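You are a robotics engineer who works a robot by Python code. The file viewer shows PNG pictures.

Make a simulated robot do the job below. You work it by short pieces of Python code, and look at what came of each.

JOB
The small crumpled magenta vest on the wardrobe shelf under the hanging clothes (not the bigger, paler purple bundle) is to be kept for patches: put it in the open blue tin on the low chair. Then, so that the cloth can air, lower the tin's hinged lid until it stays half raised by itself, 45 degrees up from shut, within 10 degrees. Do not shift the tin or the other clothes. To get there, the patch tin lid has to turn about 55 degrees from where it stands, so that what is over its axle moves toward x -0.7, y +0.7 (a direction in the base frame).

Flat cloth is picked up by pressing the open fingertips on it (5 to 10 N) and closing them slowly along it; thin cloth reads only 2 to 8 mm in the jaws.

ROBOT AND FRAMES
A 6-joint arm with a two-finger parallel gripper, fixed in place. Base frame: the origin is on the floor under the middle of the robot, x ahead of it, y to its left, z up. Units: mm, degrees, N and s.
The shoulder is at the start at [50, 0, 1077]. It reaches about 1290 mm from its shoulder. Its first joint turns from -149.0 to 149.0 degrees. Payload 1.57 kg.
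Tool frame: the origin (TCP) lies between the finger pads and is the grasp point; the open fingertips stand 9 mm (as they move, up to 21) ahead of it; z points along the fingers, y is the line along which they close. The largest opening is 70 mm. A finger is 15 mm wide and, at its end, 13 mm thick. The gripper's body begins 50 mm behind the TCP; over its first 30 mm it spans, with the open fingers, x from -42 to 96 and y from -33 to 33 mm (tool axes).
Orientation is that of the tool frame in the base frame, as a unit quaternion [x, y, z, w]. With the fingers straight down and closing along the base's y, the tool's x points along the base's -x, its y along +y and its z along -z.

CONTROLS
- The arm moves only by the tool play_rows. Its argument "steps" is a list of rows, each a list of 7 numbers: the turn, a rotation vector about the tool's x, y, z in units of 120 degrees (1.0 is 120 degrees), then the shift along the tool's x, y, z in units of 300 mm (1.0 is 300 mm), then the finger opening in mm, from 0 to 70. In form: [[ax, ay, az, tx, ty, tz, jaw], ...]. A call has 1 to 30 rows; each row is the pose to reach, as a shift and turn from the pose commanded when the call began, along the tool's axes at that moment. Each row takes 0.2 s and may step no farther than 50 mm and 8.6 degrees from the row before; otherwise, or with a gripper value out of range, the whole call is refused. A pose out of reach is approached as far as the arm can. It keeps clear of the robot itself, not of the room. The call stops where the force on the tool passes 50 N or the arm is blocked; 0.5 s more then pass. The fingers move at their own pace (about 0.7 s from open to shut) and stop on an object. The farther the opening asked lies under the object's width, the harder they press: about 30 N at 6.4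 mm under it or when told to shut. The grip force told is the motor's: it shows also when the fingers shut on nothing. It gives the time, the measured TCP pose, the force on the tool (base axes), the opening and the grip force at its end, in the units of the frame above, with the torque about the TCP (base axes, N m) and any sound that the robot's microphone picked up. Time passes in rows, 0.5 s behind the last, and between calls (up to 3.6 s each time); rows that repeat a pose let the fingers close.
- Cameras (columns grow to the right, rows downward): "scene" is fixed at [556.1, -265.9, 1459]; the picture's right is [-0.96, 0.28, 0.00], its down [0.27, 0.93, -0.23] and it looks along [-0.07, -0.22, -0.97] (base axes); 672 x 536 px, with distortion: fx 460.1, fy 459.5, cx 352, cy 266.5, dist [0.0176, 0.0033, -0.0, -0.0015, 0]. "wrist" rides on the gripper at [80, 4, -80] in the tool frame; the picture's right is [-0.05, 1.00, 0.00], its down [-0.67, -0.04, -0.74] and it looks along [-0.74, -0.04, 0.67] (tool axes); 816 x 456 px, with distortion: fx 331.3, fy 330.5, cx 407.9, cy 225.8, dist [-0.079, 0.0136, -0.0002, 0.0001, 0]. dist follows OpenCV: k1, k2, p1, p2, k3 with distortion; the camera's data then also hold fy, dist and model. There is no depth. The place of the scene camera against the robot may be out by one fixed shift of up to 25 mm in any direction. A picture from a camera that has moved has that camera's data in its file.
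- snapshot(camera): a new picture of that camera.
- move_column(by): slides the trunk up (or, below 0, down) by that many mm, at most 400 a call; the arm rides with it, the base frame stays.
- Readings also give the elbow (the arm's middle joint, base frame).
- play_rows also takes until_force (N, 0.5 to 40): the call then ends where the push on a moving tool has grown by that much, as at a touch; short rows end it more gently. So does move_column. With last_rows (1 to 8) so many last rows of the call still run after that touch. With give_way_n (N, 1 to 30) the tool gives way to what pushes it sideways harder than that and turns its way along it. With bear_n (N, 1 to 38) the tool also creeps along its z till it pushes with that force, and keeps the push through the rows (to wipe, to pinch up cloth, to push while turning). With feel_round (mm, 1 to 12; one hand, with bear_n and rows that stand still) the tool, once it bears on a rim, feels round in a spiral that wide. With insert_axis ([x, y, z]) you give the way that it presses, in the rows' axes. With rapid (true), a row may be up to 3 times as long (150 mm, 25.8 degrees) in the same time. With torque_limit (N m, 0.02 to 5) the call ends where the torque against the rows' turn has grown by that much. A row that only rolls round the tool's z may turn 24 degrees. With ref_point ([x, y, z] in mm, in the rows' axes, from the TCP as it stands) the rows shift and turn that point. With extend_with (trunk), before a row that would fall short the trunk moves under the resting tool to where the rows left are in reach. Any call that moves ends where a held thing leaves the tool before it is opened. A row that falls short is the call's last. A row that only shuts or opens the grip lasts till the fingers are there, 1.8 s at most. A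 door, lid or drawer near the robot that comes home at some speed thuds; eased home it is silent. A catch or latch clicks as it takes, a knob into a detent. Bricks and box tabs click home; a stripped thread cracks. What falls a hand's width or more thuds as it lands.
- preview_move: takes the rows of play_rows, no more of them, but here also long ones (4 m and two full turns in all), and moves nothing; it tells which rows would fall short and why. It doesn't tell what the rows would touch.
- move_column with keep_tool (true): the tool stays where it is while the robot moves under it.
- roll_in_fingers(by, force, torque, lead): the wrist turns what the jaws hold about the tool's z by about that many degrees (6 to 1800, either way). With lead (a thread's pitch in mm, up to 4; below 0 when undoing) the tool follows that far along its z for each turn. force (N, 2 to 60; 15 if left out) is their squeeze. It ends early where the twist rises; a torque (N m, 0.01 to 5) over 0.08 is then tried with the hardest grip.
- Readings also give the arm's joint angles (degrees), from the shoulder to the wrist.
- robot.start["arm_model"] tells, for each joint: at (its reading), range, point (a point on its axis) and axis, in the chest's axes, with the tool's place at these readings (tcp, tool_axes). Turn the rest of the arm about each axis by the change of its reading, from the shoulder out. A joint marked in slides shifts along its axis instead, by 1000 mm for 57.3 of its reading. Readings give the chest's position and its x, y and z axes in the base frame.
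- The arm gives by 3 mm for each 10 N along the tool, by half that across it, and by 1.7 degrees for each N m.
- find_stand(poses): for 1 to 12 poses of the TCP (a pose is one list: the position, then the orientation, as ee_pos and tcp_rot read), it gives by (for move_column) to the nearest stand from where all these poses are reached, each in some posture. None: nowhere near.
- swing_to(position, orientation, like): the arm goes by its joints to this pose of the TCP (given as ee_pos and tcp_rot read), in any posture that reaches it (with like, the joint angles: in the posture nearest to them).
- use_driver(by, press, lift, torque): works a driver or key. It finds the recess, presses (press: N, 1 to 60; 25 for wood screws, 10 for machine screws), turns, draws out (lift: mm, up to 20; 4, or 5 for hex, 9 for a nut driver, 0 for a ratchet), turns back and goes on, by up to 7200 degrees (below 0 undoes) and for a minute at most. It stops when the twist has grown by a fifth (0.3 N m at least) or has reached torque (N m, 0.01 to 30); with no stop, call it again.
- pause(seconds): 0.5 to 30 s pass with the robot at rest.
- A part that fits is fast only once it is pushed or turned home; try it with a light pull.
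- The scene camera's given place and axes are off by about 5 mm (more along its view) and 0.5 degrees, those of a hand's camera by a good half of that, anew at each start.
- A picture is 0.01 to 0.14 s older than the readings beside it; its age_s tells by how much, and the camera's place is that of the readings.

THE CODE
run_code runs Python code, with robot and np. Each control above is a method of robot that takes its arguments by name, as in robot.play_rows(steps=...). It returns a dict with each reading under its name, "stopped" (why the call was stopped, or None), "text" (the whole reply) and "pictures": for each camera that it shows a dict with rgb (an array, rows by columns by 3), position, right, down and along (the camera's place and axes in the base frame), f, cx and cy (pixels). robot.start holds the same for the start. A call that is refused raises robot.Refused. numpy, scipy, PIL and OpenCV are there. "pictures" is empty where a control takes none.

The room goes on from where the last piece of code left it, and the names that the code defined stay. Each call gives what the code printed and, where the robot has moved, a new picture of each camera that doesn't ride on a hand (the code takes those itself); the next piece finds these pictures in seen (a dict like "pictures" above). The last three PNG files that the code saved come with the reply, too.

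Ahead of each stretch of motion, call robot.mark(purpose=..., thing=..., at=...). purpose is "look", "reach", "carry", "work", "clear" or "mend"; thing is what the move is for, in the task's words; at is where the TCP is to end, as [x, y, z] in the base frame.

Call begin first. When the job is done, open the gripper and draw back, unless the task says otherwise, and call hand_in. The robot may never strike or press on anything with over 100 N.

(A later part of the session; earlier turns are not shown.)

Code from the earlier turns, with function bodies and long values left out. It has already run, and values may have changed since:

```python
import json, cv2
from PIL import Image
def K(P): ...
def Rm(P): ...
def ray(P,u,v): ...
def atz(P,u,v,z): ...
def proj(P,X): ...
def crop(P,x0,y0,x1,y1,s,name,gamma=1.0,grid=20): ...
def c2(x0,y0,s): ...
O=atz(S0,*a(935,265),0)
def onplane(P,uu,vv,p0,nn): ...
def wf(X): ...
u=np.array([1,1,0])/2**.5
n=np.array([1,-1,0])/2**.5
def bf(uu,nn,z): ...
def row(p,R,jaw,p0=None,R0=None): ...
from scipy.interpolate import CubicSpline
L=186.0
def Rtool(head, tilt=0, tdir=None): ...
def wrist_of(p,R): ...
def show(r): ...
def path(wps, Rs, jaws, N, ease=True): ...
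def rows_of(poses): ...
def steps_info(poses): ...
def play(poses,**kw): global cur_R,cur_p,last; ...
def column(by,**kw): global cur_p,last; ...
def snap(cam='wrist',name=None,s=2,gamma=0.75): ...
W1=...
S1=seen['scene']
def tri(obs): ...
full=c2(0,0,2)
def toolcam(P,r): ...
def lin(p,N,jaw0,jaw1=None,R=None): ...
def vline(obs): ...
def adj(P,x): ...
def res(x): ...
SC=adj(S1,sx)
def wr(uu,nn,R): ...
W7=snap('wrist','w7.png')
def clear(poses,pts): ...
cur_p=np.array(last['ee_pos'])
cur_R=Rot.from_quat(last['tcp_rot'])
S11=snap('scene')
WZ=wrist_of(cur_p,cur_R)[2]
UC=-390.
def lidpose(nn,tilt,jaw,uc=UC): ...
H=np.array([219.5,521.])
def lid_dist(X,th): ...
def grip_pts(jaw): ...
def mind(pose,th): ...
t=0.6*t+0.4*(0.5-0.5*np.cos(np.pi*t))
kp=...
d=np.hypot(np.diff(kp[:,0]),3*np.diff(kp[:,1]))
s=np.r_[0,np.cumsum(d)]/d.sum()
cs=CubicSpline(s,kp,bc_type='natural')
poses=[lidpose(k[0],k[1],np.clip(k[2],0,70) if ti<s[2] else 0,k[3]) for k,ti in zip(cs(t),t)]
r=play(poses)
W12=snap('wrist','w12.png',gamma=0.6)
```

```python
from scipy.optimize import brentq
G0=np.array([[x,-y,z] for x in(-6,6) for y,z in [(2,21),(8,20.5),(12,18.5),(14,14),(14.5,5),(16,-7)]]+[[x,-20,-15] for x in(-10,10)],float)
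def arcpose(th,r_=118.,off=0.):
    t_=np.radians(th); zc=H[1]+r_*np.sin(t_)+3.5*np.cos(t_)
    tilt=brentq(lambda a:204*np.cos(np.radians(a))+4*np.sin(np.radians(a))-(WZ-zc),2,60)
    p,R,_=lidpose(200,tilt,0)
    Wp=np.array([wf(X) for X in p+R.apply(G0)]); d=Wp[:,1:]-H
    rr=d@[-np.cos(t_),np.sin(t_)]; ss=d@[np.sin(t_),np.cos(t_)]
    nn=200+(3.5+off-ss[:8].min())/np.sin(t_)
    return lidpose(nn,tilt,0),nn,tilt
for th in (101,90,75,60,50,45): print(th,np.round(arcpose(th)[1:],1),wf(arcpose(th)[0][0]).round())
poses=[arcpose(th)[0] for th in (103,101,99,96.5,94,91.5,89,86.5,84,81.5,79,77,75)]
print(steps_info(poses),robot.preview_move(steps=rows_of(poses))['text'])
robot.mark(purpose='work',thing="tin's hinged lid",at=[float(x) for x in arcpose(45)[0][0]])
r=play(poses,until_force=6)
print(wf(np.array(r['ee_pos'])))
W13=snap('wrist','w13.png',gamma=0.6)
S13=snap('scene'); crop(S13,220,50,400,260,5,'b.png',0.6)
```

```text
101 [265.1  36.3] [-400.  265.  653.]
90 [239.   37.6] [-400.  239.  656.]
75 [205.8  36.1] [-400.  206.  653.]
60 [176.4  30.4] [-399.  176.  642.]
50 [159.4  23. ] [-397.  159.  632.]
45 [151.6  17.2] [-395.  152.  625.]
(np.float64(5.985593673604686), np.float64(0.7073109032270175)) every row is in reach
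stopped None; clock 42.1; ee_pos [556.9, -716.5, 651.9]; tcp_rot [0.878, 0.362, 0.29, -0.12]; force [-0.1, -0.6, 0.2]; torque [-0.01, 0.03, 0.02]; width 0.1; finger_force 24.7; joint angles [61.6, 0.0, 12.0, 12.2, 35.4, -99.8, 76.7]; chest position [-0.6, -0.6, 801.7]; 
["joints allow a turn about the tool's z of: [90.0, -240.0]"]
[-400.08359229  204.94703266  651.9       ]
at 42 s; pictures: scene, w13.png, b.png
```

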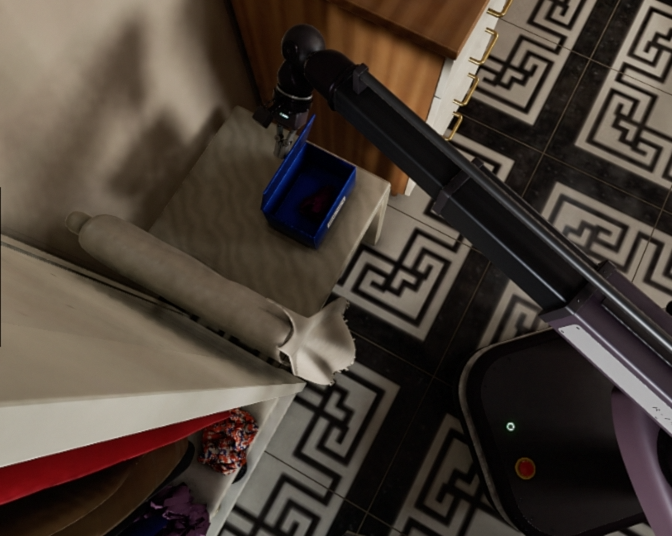

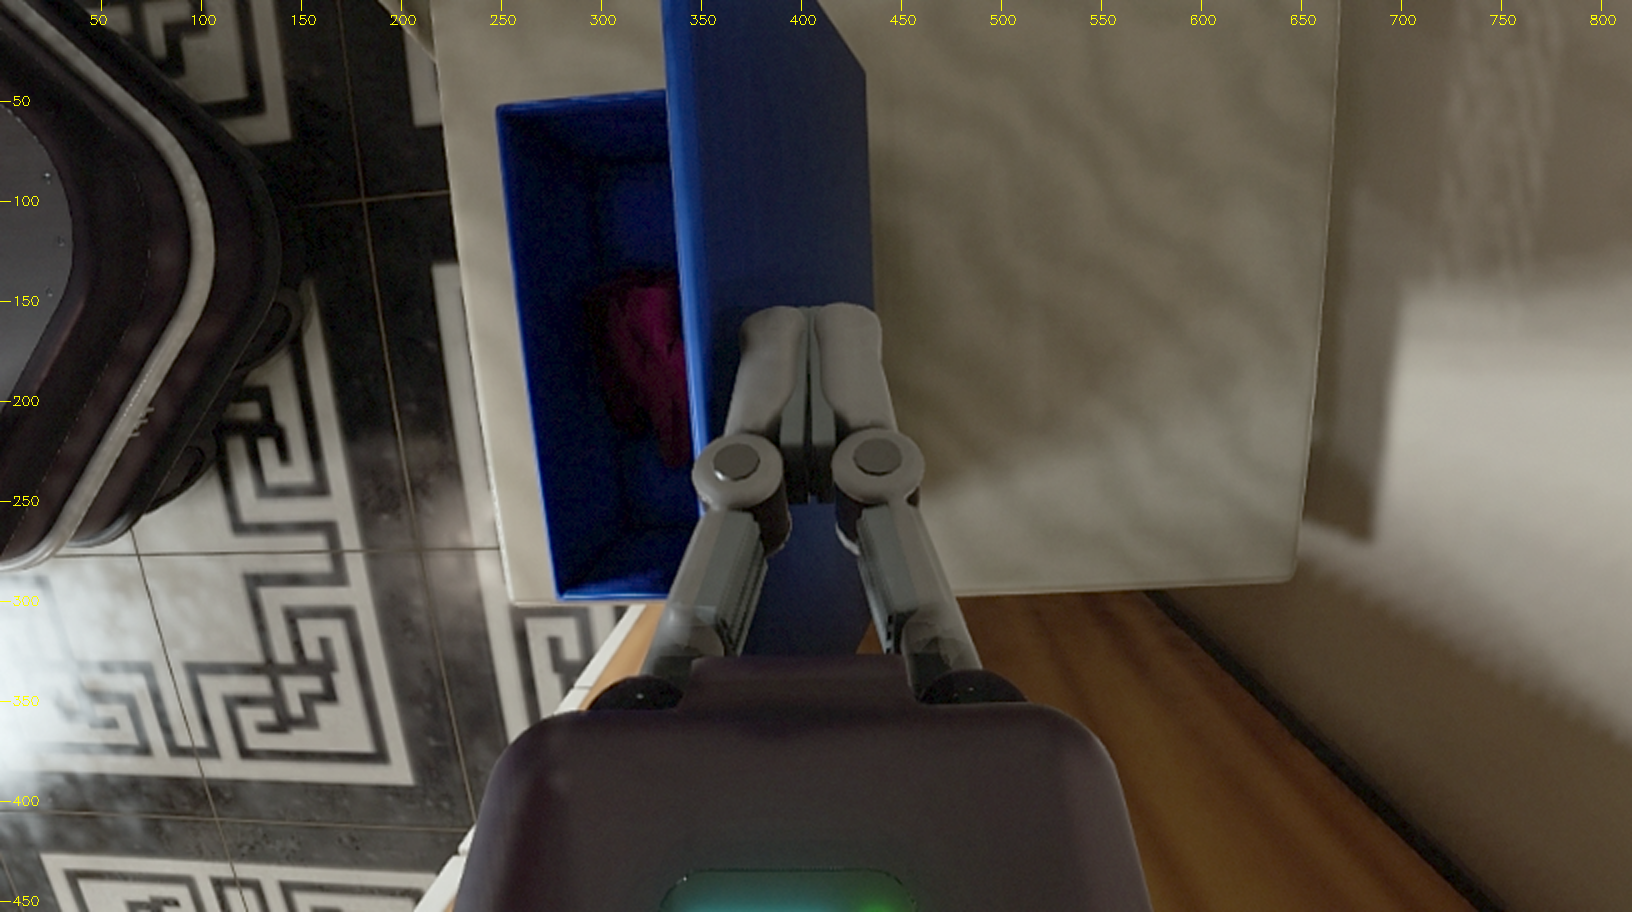

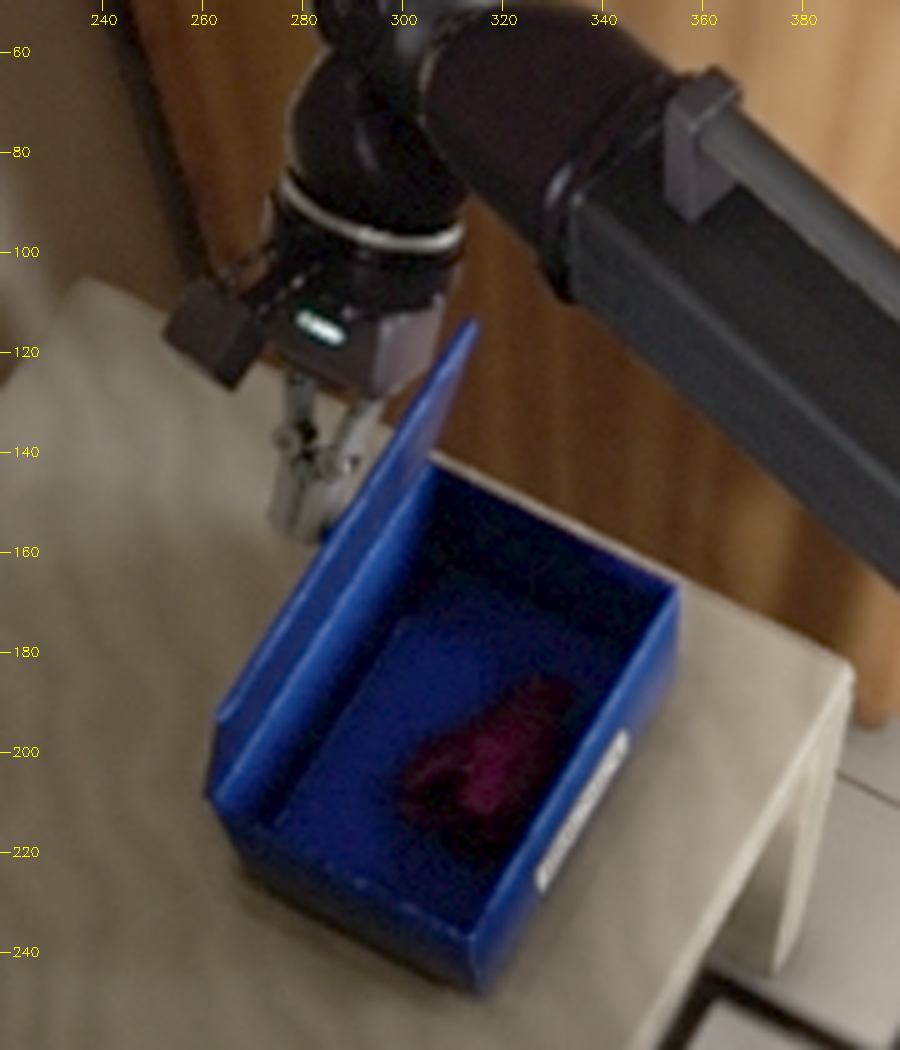

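```python
sb=c2(220,50,5)
def lid_angle(P,px,rad=133.,off=1.):
    d=ray(P,*px);o=wf(np.array(P['position']));dd=np.array([d@u,d@n,d[2]])
    a_=dd[1:]@dd[1:];b_=2*dd[1:]@(o[1:]-H);c_=(o[1:]-H)@(o[1:]-H)-rad**2
    tt=(-b_-np.sqrt(b_*b_-4*a_*c_))/(2*a_);X=o+tt*dd
    return round(float(np.degrees(np.arctan2(X[2]-H[1],H[0]-X[1])-off/rad)),1),X.round()
print('start scene',lid_angle(SC,sb(90,645)),lid_angle(SC,sb(345,257)),'wrist',lid_angle(W12,full(622,330)))
print('now scene',lid_angle(SC,sb(220,718)),lid_angle(SC,sb(473,322)),'wrist',lid_angle(W13,full(688,300)),lid_angle(W13,full(672,50)))
print('hinge-side corner',wf(onplane(W13,*full(866,72),O-300*u,u)).round(1))
```

```text
start scene (98.8, array([-302.,  241.,  652.])) (99.4, array([-490.,  242.,  652.])) wrist (98.4, array([-385.,  240.,  652.]))
now scene (74.2, array([-301.,  184.,  649.])) (74.6, array([-492.,  185.,  649.])) wrist (73.4, array([-379.,  182.,  649.])) (73.5, array([-339.,  183.,  649.]))
hinge-side corner [-300.   221.   519.4]
at 42 s; pictures: none, as the robot has not moved
```

```python
poses=[arcpose(th)[0] for th in (73,70.5,68,65.5,63,60.5,58,55.5,53,51,49,47.5,46.3,45.5)]
print(steps_info(poses),robot.preview_move(steps=rows_of(poses))['text'])
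robot.mark(purpose='work',thing="tin's hinged lid",at=[float(x) for x in poses[-1][0]])
r=play(poses,until_force=6)
print(wf(np.array(r['ee_pos'])))
W14=snap('wrist','w14.png',gamma=0.6)
S14=snap('scene'); crop(S14,220,50,400,260,5,'b.png',0.6)
```

```text
(np.float64(5.256985153642162), np.float64(1.9280616751440094)) every row is in reach
stopped None; clock 45.3; ee_pos [523.3, -676.1, 625.5]; tcp_rot [0.912, 0.379, 0.144, -0.058]; force [0.1, -0.2, -0.1]; torque [-0.02, 0.0, 0.02]; width 0.1; finger_force 24.4; joint angles [58.8, 0.0, 10.1, 10.3, 17.5, -94.1, 76.7]; chest position [-0.3, 0.0, 804.3]; 
["joints allow a turn about the tool's z of: [90.0, -240.0]"]
[-395.27526618  152.62113085  625.5       ]
at 45 s; pictures: scene, w14.png, b.png
```

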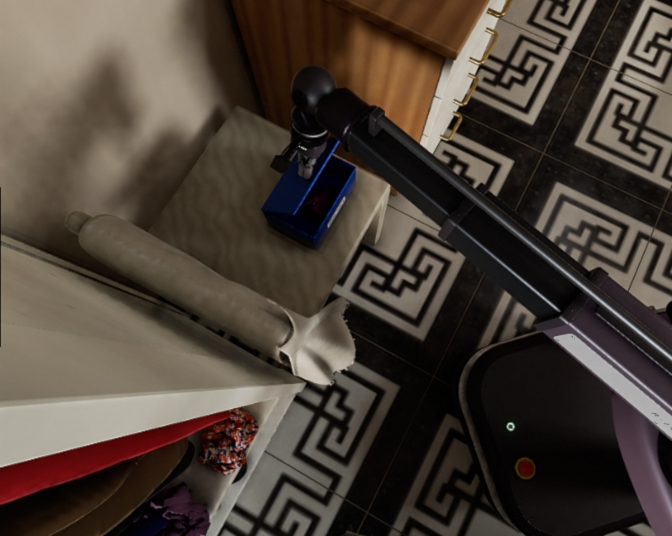

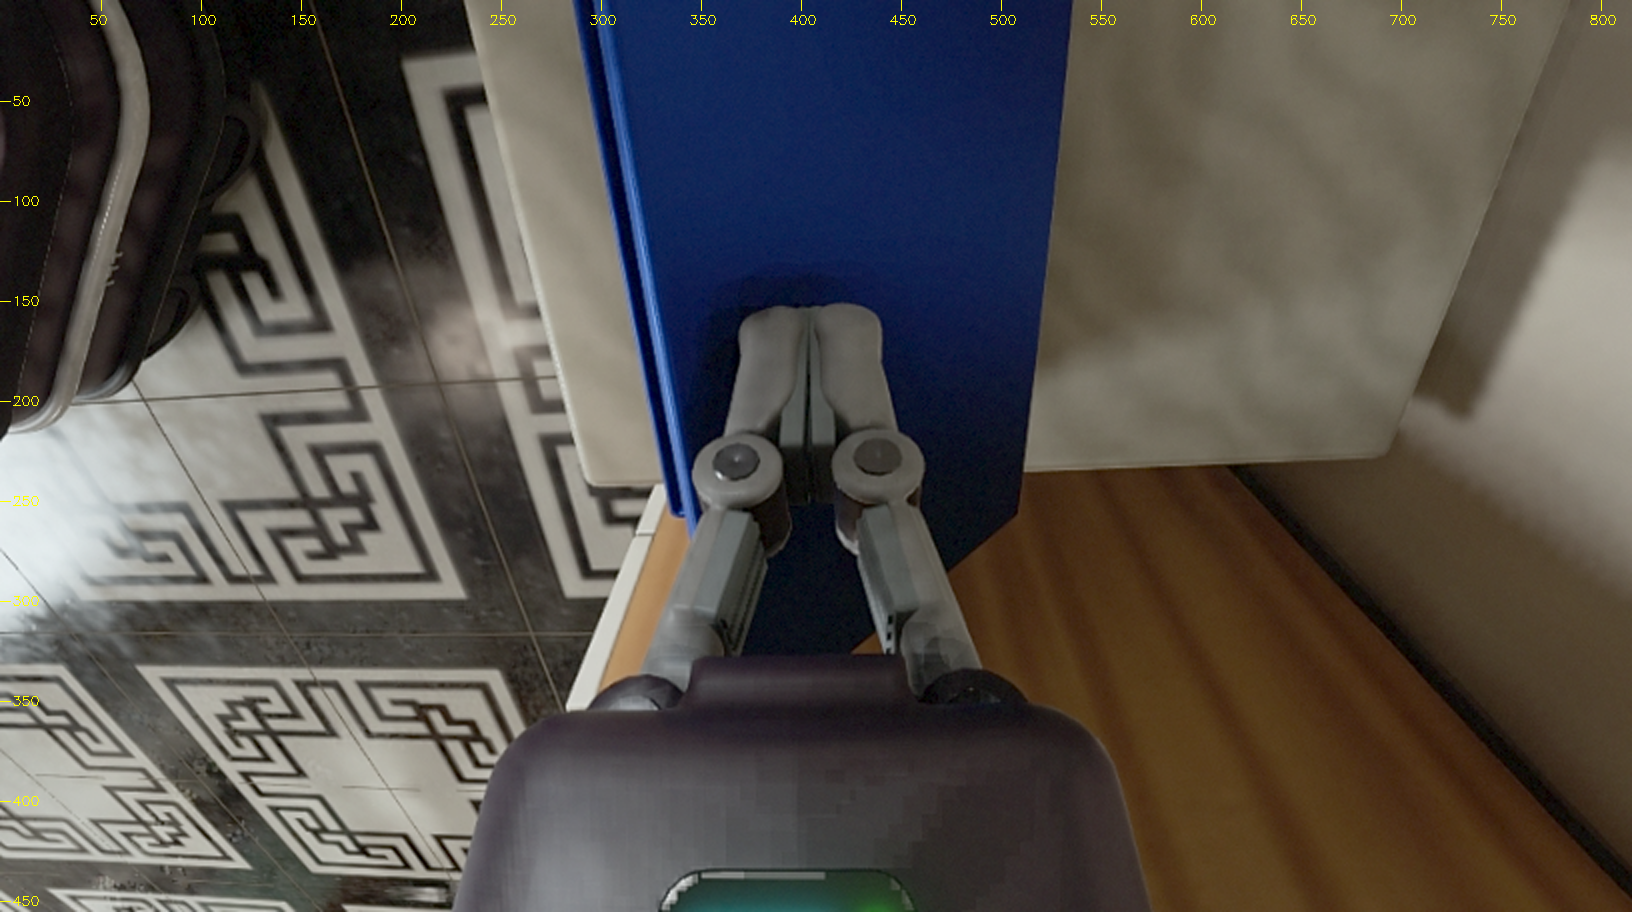

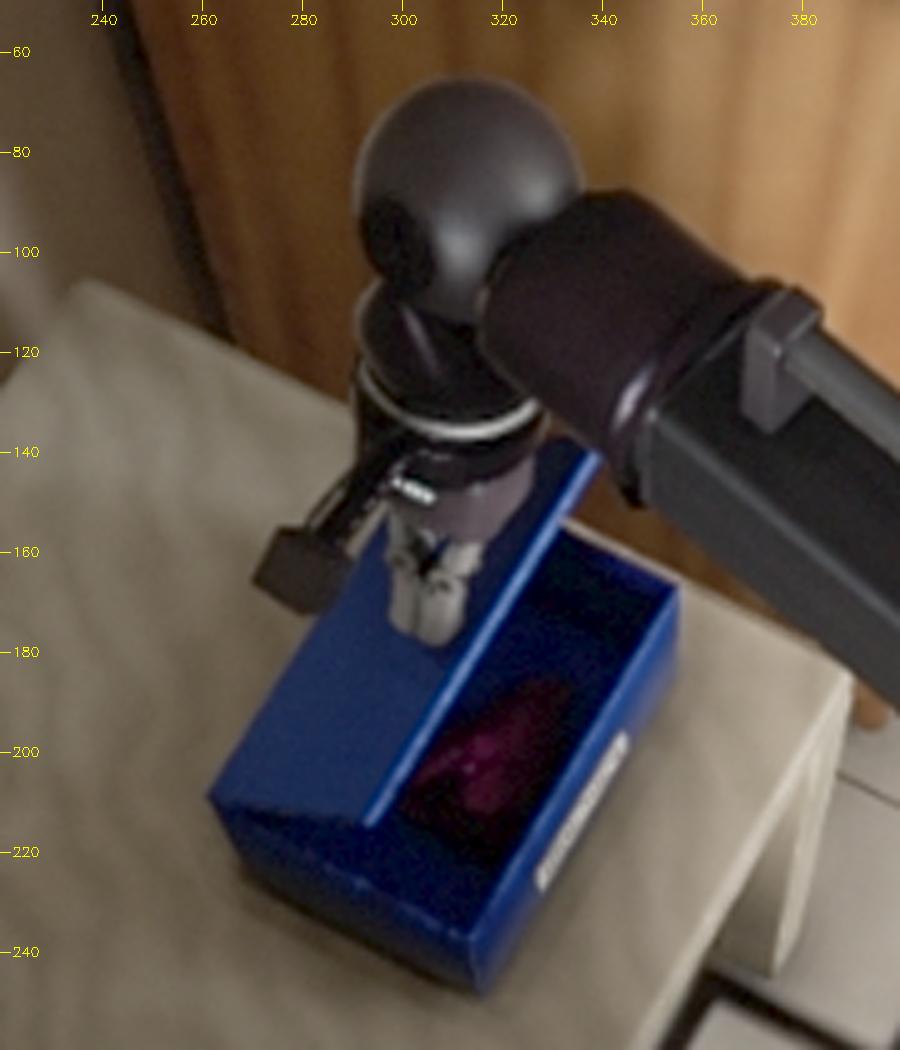

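```python
a1=lid_angle(SC,sb(370,825)); a2=lid_angle(W14,full(640,200)); print(a1,a2)
if abs(a1[0]-45)<5 and abs(a2[0]-45)<5:
    Re=Rtool(-135,0); end=bf(-410,0,WZ+110-L)
    robot.mark(purpose='clear',thing="tin's hinged lid",at=[float(x) for x in end])
    r=column(110)
    poses=path([wrist_of(end,Re)],[Re],[0,70],7)
    print(steps_info(poses))
    r=play(poses)
    W15=snap('wrist','w15.png',gamma=0.6)
    S15=snap('scene'); crop(S15,220,50,400,260,5,'b.png',0.6)
```

```text
(43.9, array([-302.,  124.,  614.])) (43.7, array([-359.,  124.,  614.]))
stopped None; clock 46.9; ee_pos [522.8, -674.8, 736.7]; tcp_rot [0.912, 0.379, 0.144, -0.058]; force [-0.6, 0.4, 1.1]; torque [-0.02, 0.0, -0.01]; width 0.1; finger_force 24.2; joint angles [58.9, 0.0, 10.1, 10.3, 17.5, -94.1, 76.7]; chest position [-0.1, -0.4, 915.1]; 
[]
(np.float64(28.01758262415527), np.float64(3.2650502135089843))
stopped None; clock 48.9; ee_pos [404.4, -576.4, 726.3]; tcp_rot [0.924, 0.383, 0.0, -0.002]; force [0.6, 0.2, 0.1]; torque [0.03, 0.0, 0.01]; width 70.2; finger_force 0.0; joint angles [58.4, 0.0, 5.6, 5.7, 0.1, -90.2, 76.6]; chest position [0.7, 1.5, 913.0]; 
["joints allow a turn about the tool's z of: [90.0, -240.0]"]
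at 49 s; pictures: scene, w15.png, b.png
```

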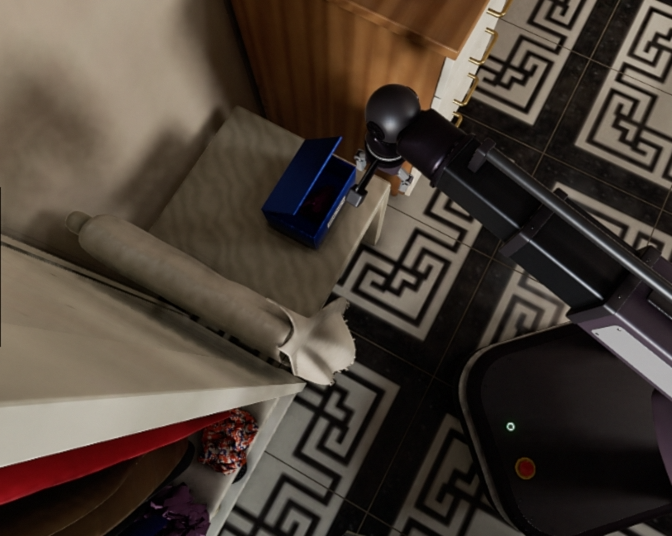

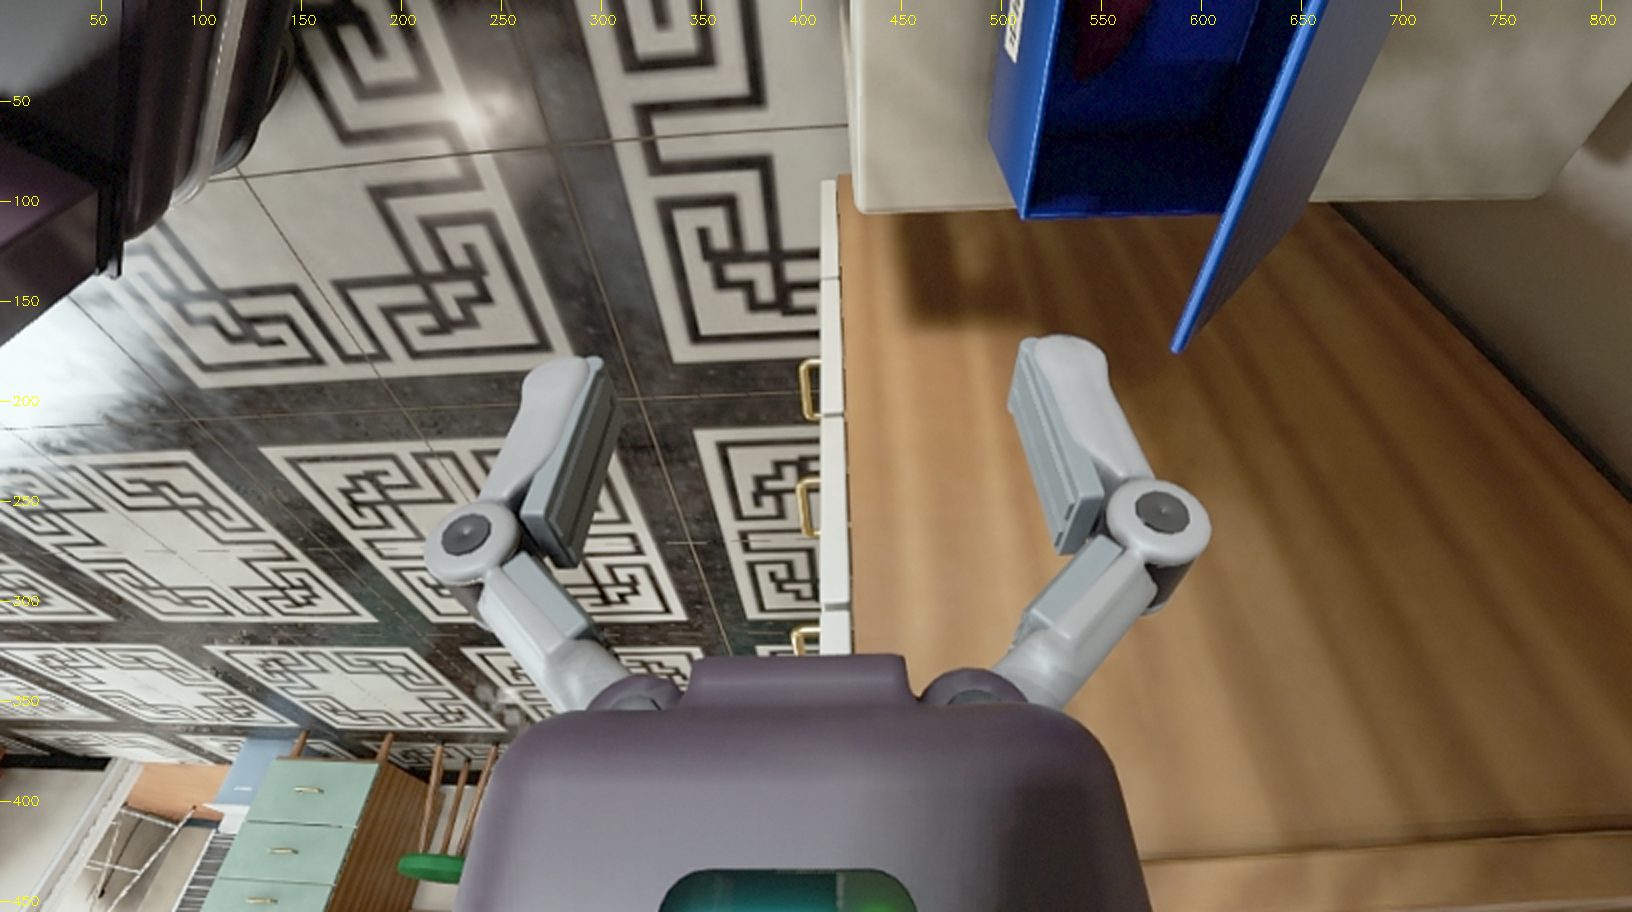

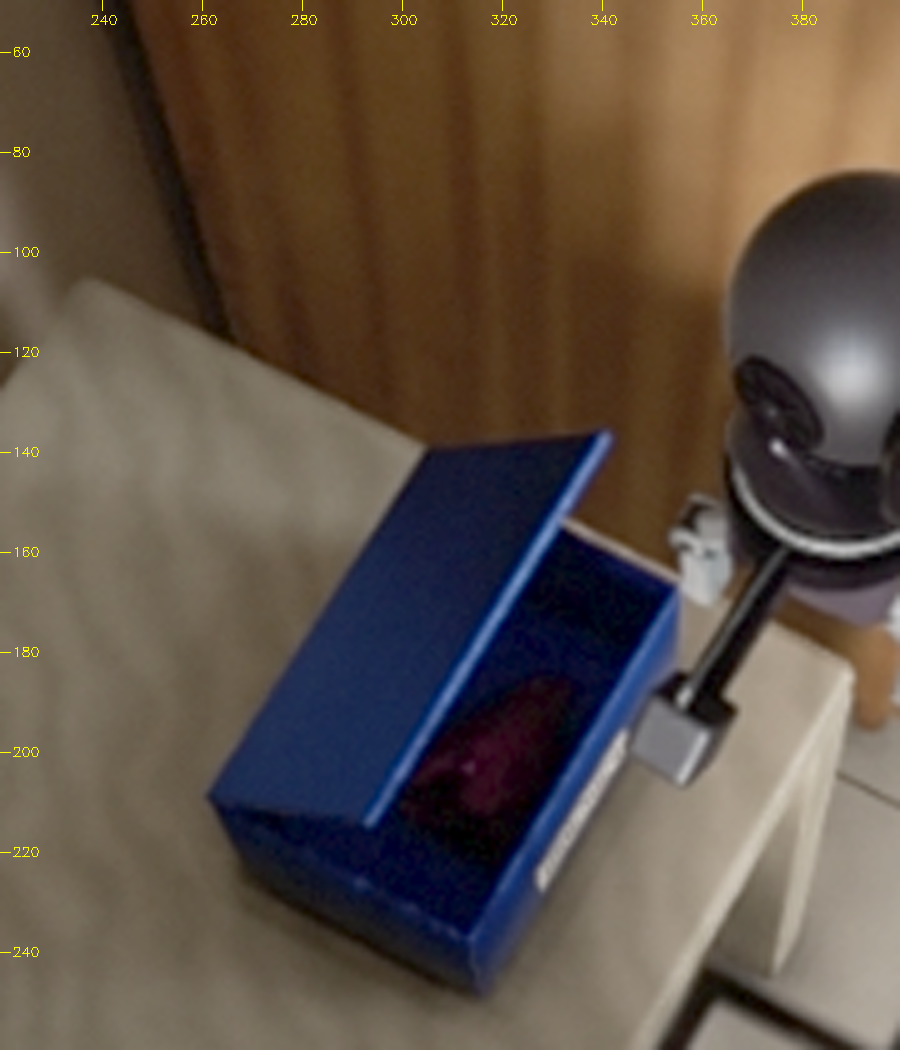

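```python
S16=snap('scene')
print(lid_angle(SC,sb(370,825)),lid_angle(SC,sb(607,432)),lid_angle(W15,full(1178,351)))
X,e=tri([(SC,sb(607,432)),(W15,full(1178,351))]);w=wf(X);print(w.round(),e,np.degrees(np.arctan2(w[2]-H[1],H[0]-w[1])))
def shift(A,B,box):
    x0,y0,x1,y1=box; t_=cv2.cvtColor(A['rgb'][y0:y1,x0:x1],cv2.COLOR_RGB2GRAY); s_=cv2.cvtColor(B['rgb'][y0-6:y1+6,x0-6:x1+6],cv2.COLOR_RGB2GRAY)
    m=cv2.matchTemplate(s_,t_,cv2.TM_CCOEFF_NORMED); _,v,_,l=cv2.minMaxLoc(m); return l[0]-6,l[1]-6,round(v,2)
for k,bx in {'tin':(300,215,340,252),'patterned':(200,425,255,475),'purple':(155,485,210,528),'throw':(280,305,355,385),'lid vs before':(258,195,300,222)}.items(): print(k,shift(S14 if k.startswith('lid') else S1,S16,bx))
Image.fromarray(cv2.resize(np.hstack([S1['rgb'][80:536,120:420],S16['rgb'][80:536,120:420]]),None,fx=2,fy=2)).save('cmp.png')
```

```text
(43.9, array([-302.,  124.,  614.])) (45.0, array([-492.,  126.,  616.])) (46.2, array([-491.,  128.,  618.]))
[-489.  125.  621.] [array([-0.5,  0.2]), array([-1.3,  1.1])] 46.74331537803432
tin (0, 0, 0.99)
patterned (0, 0, 0.98)
purple (0, 0, 0.91)
throw (0, 0, 0.91)
lid vs before (0, 0, 1.0)
at 49 s; pictures: cmp.png
```

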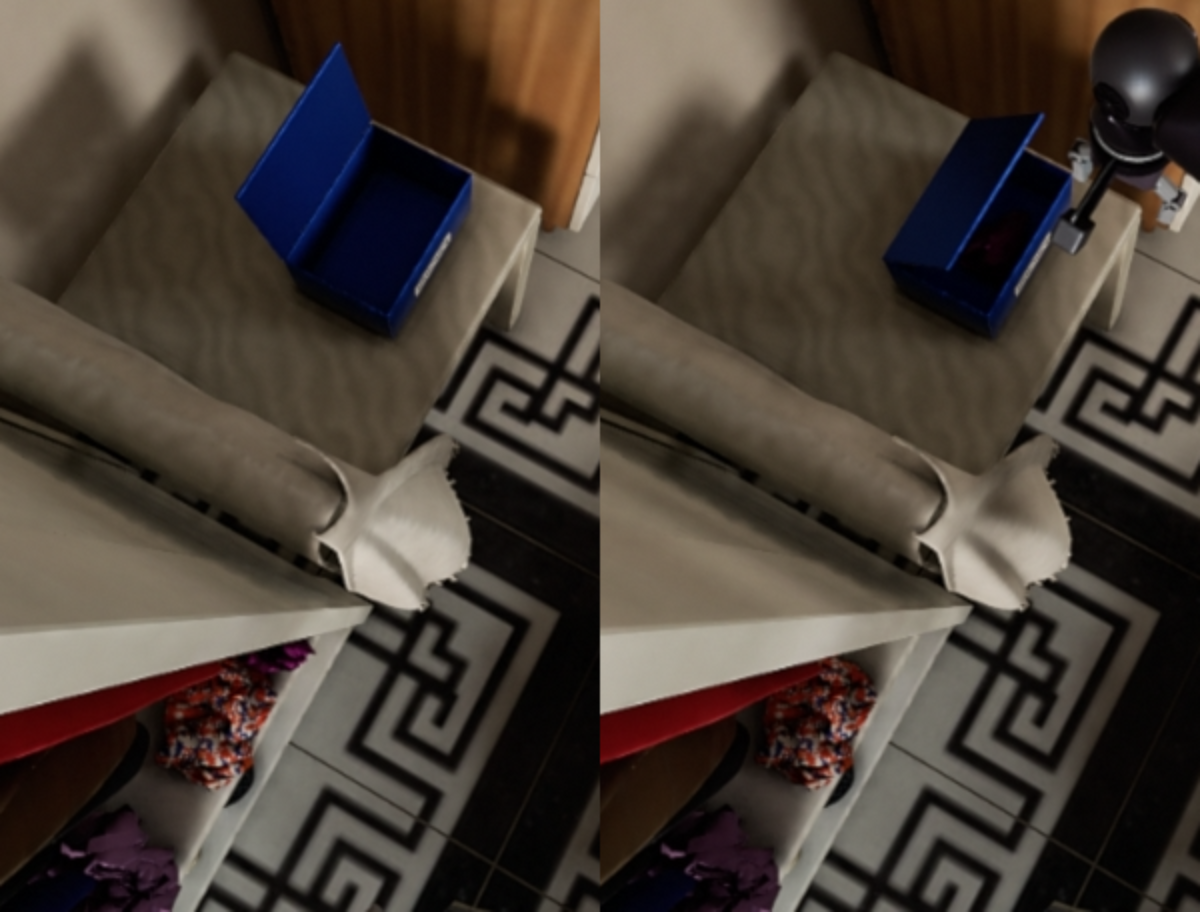

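Request:
hand_in()

```text
Handed in.
```

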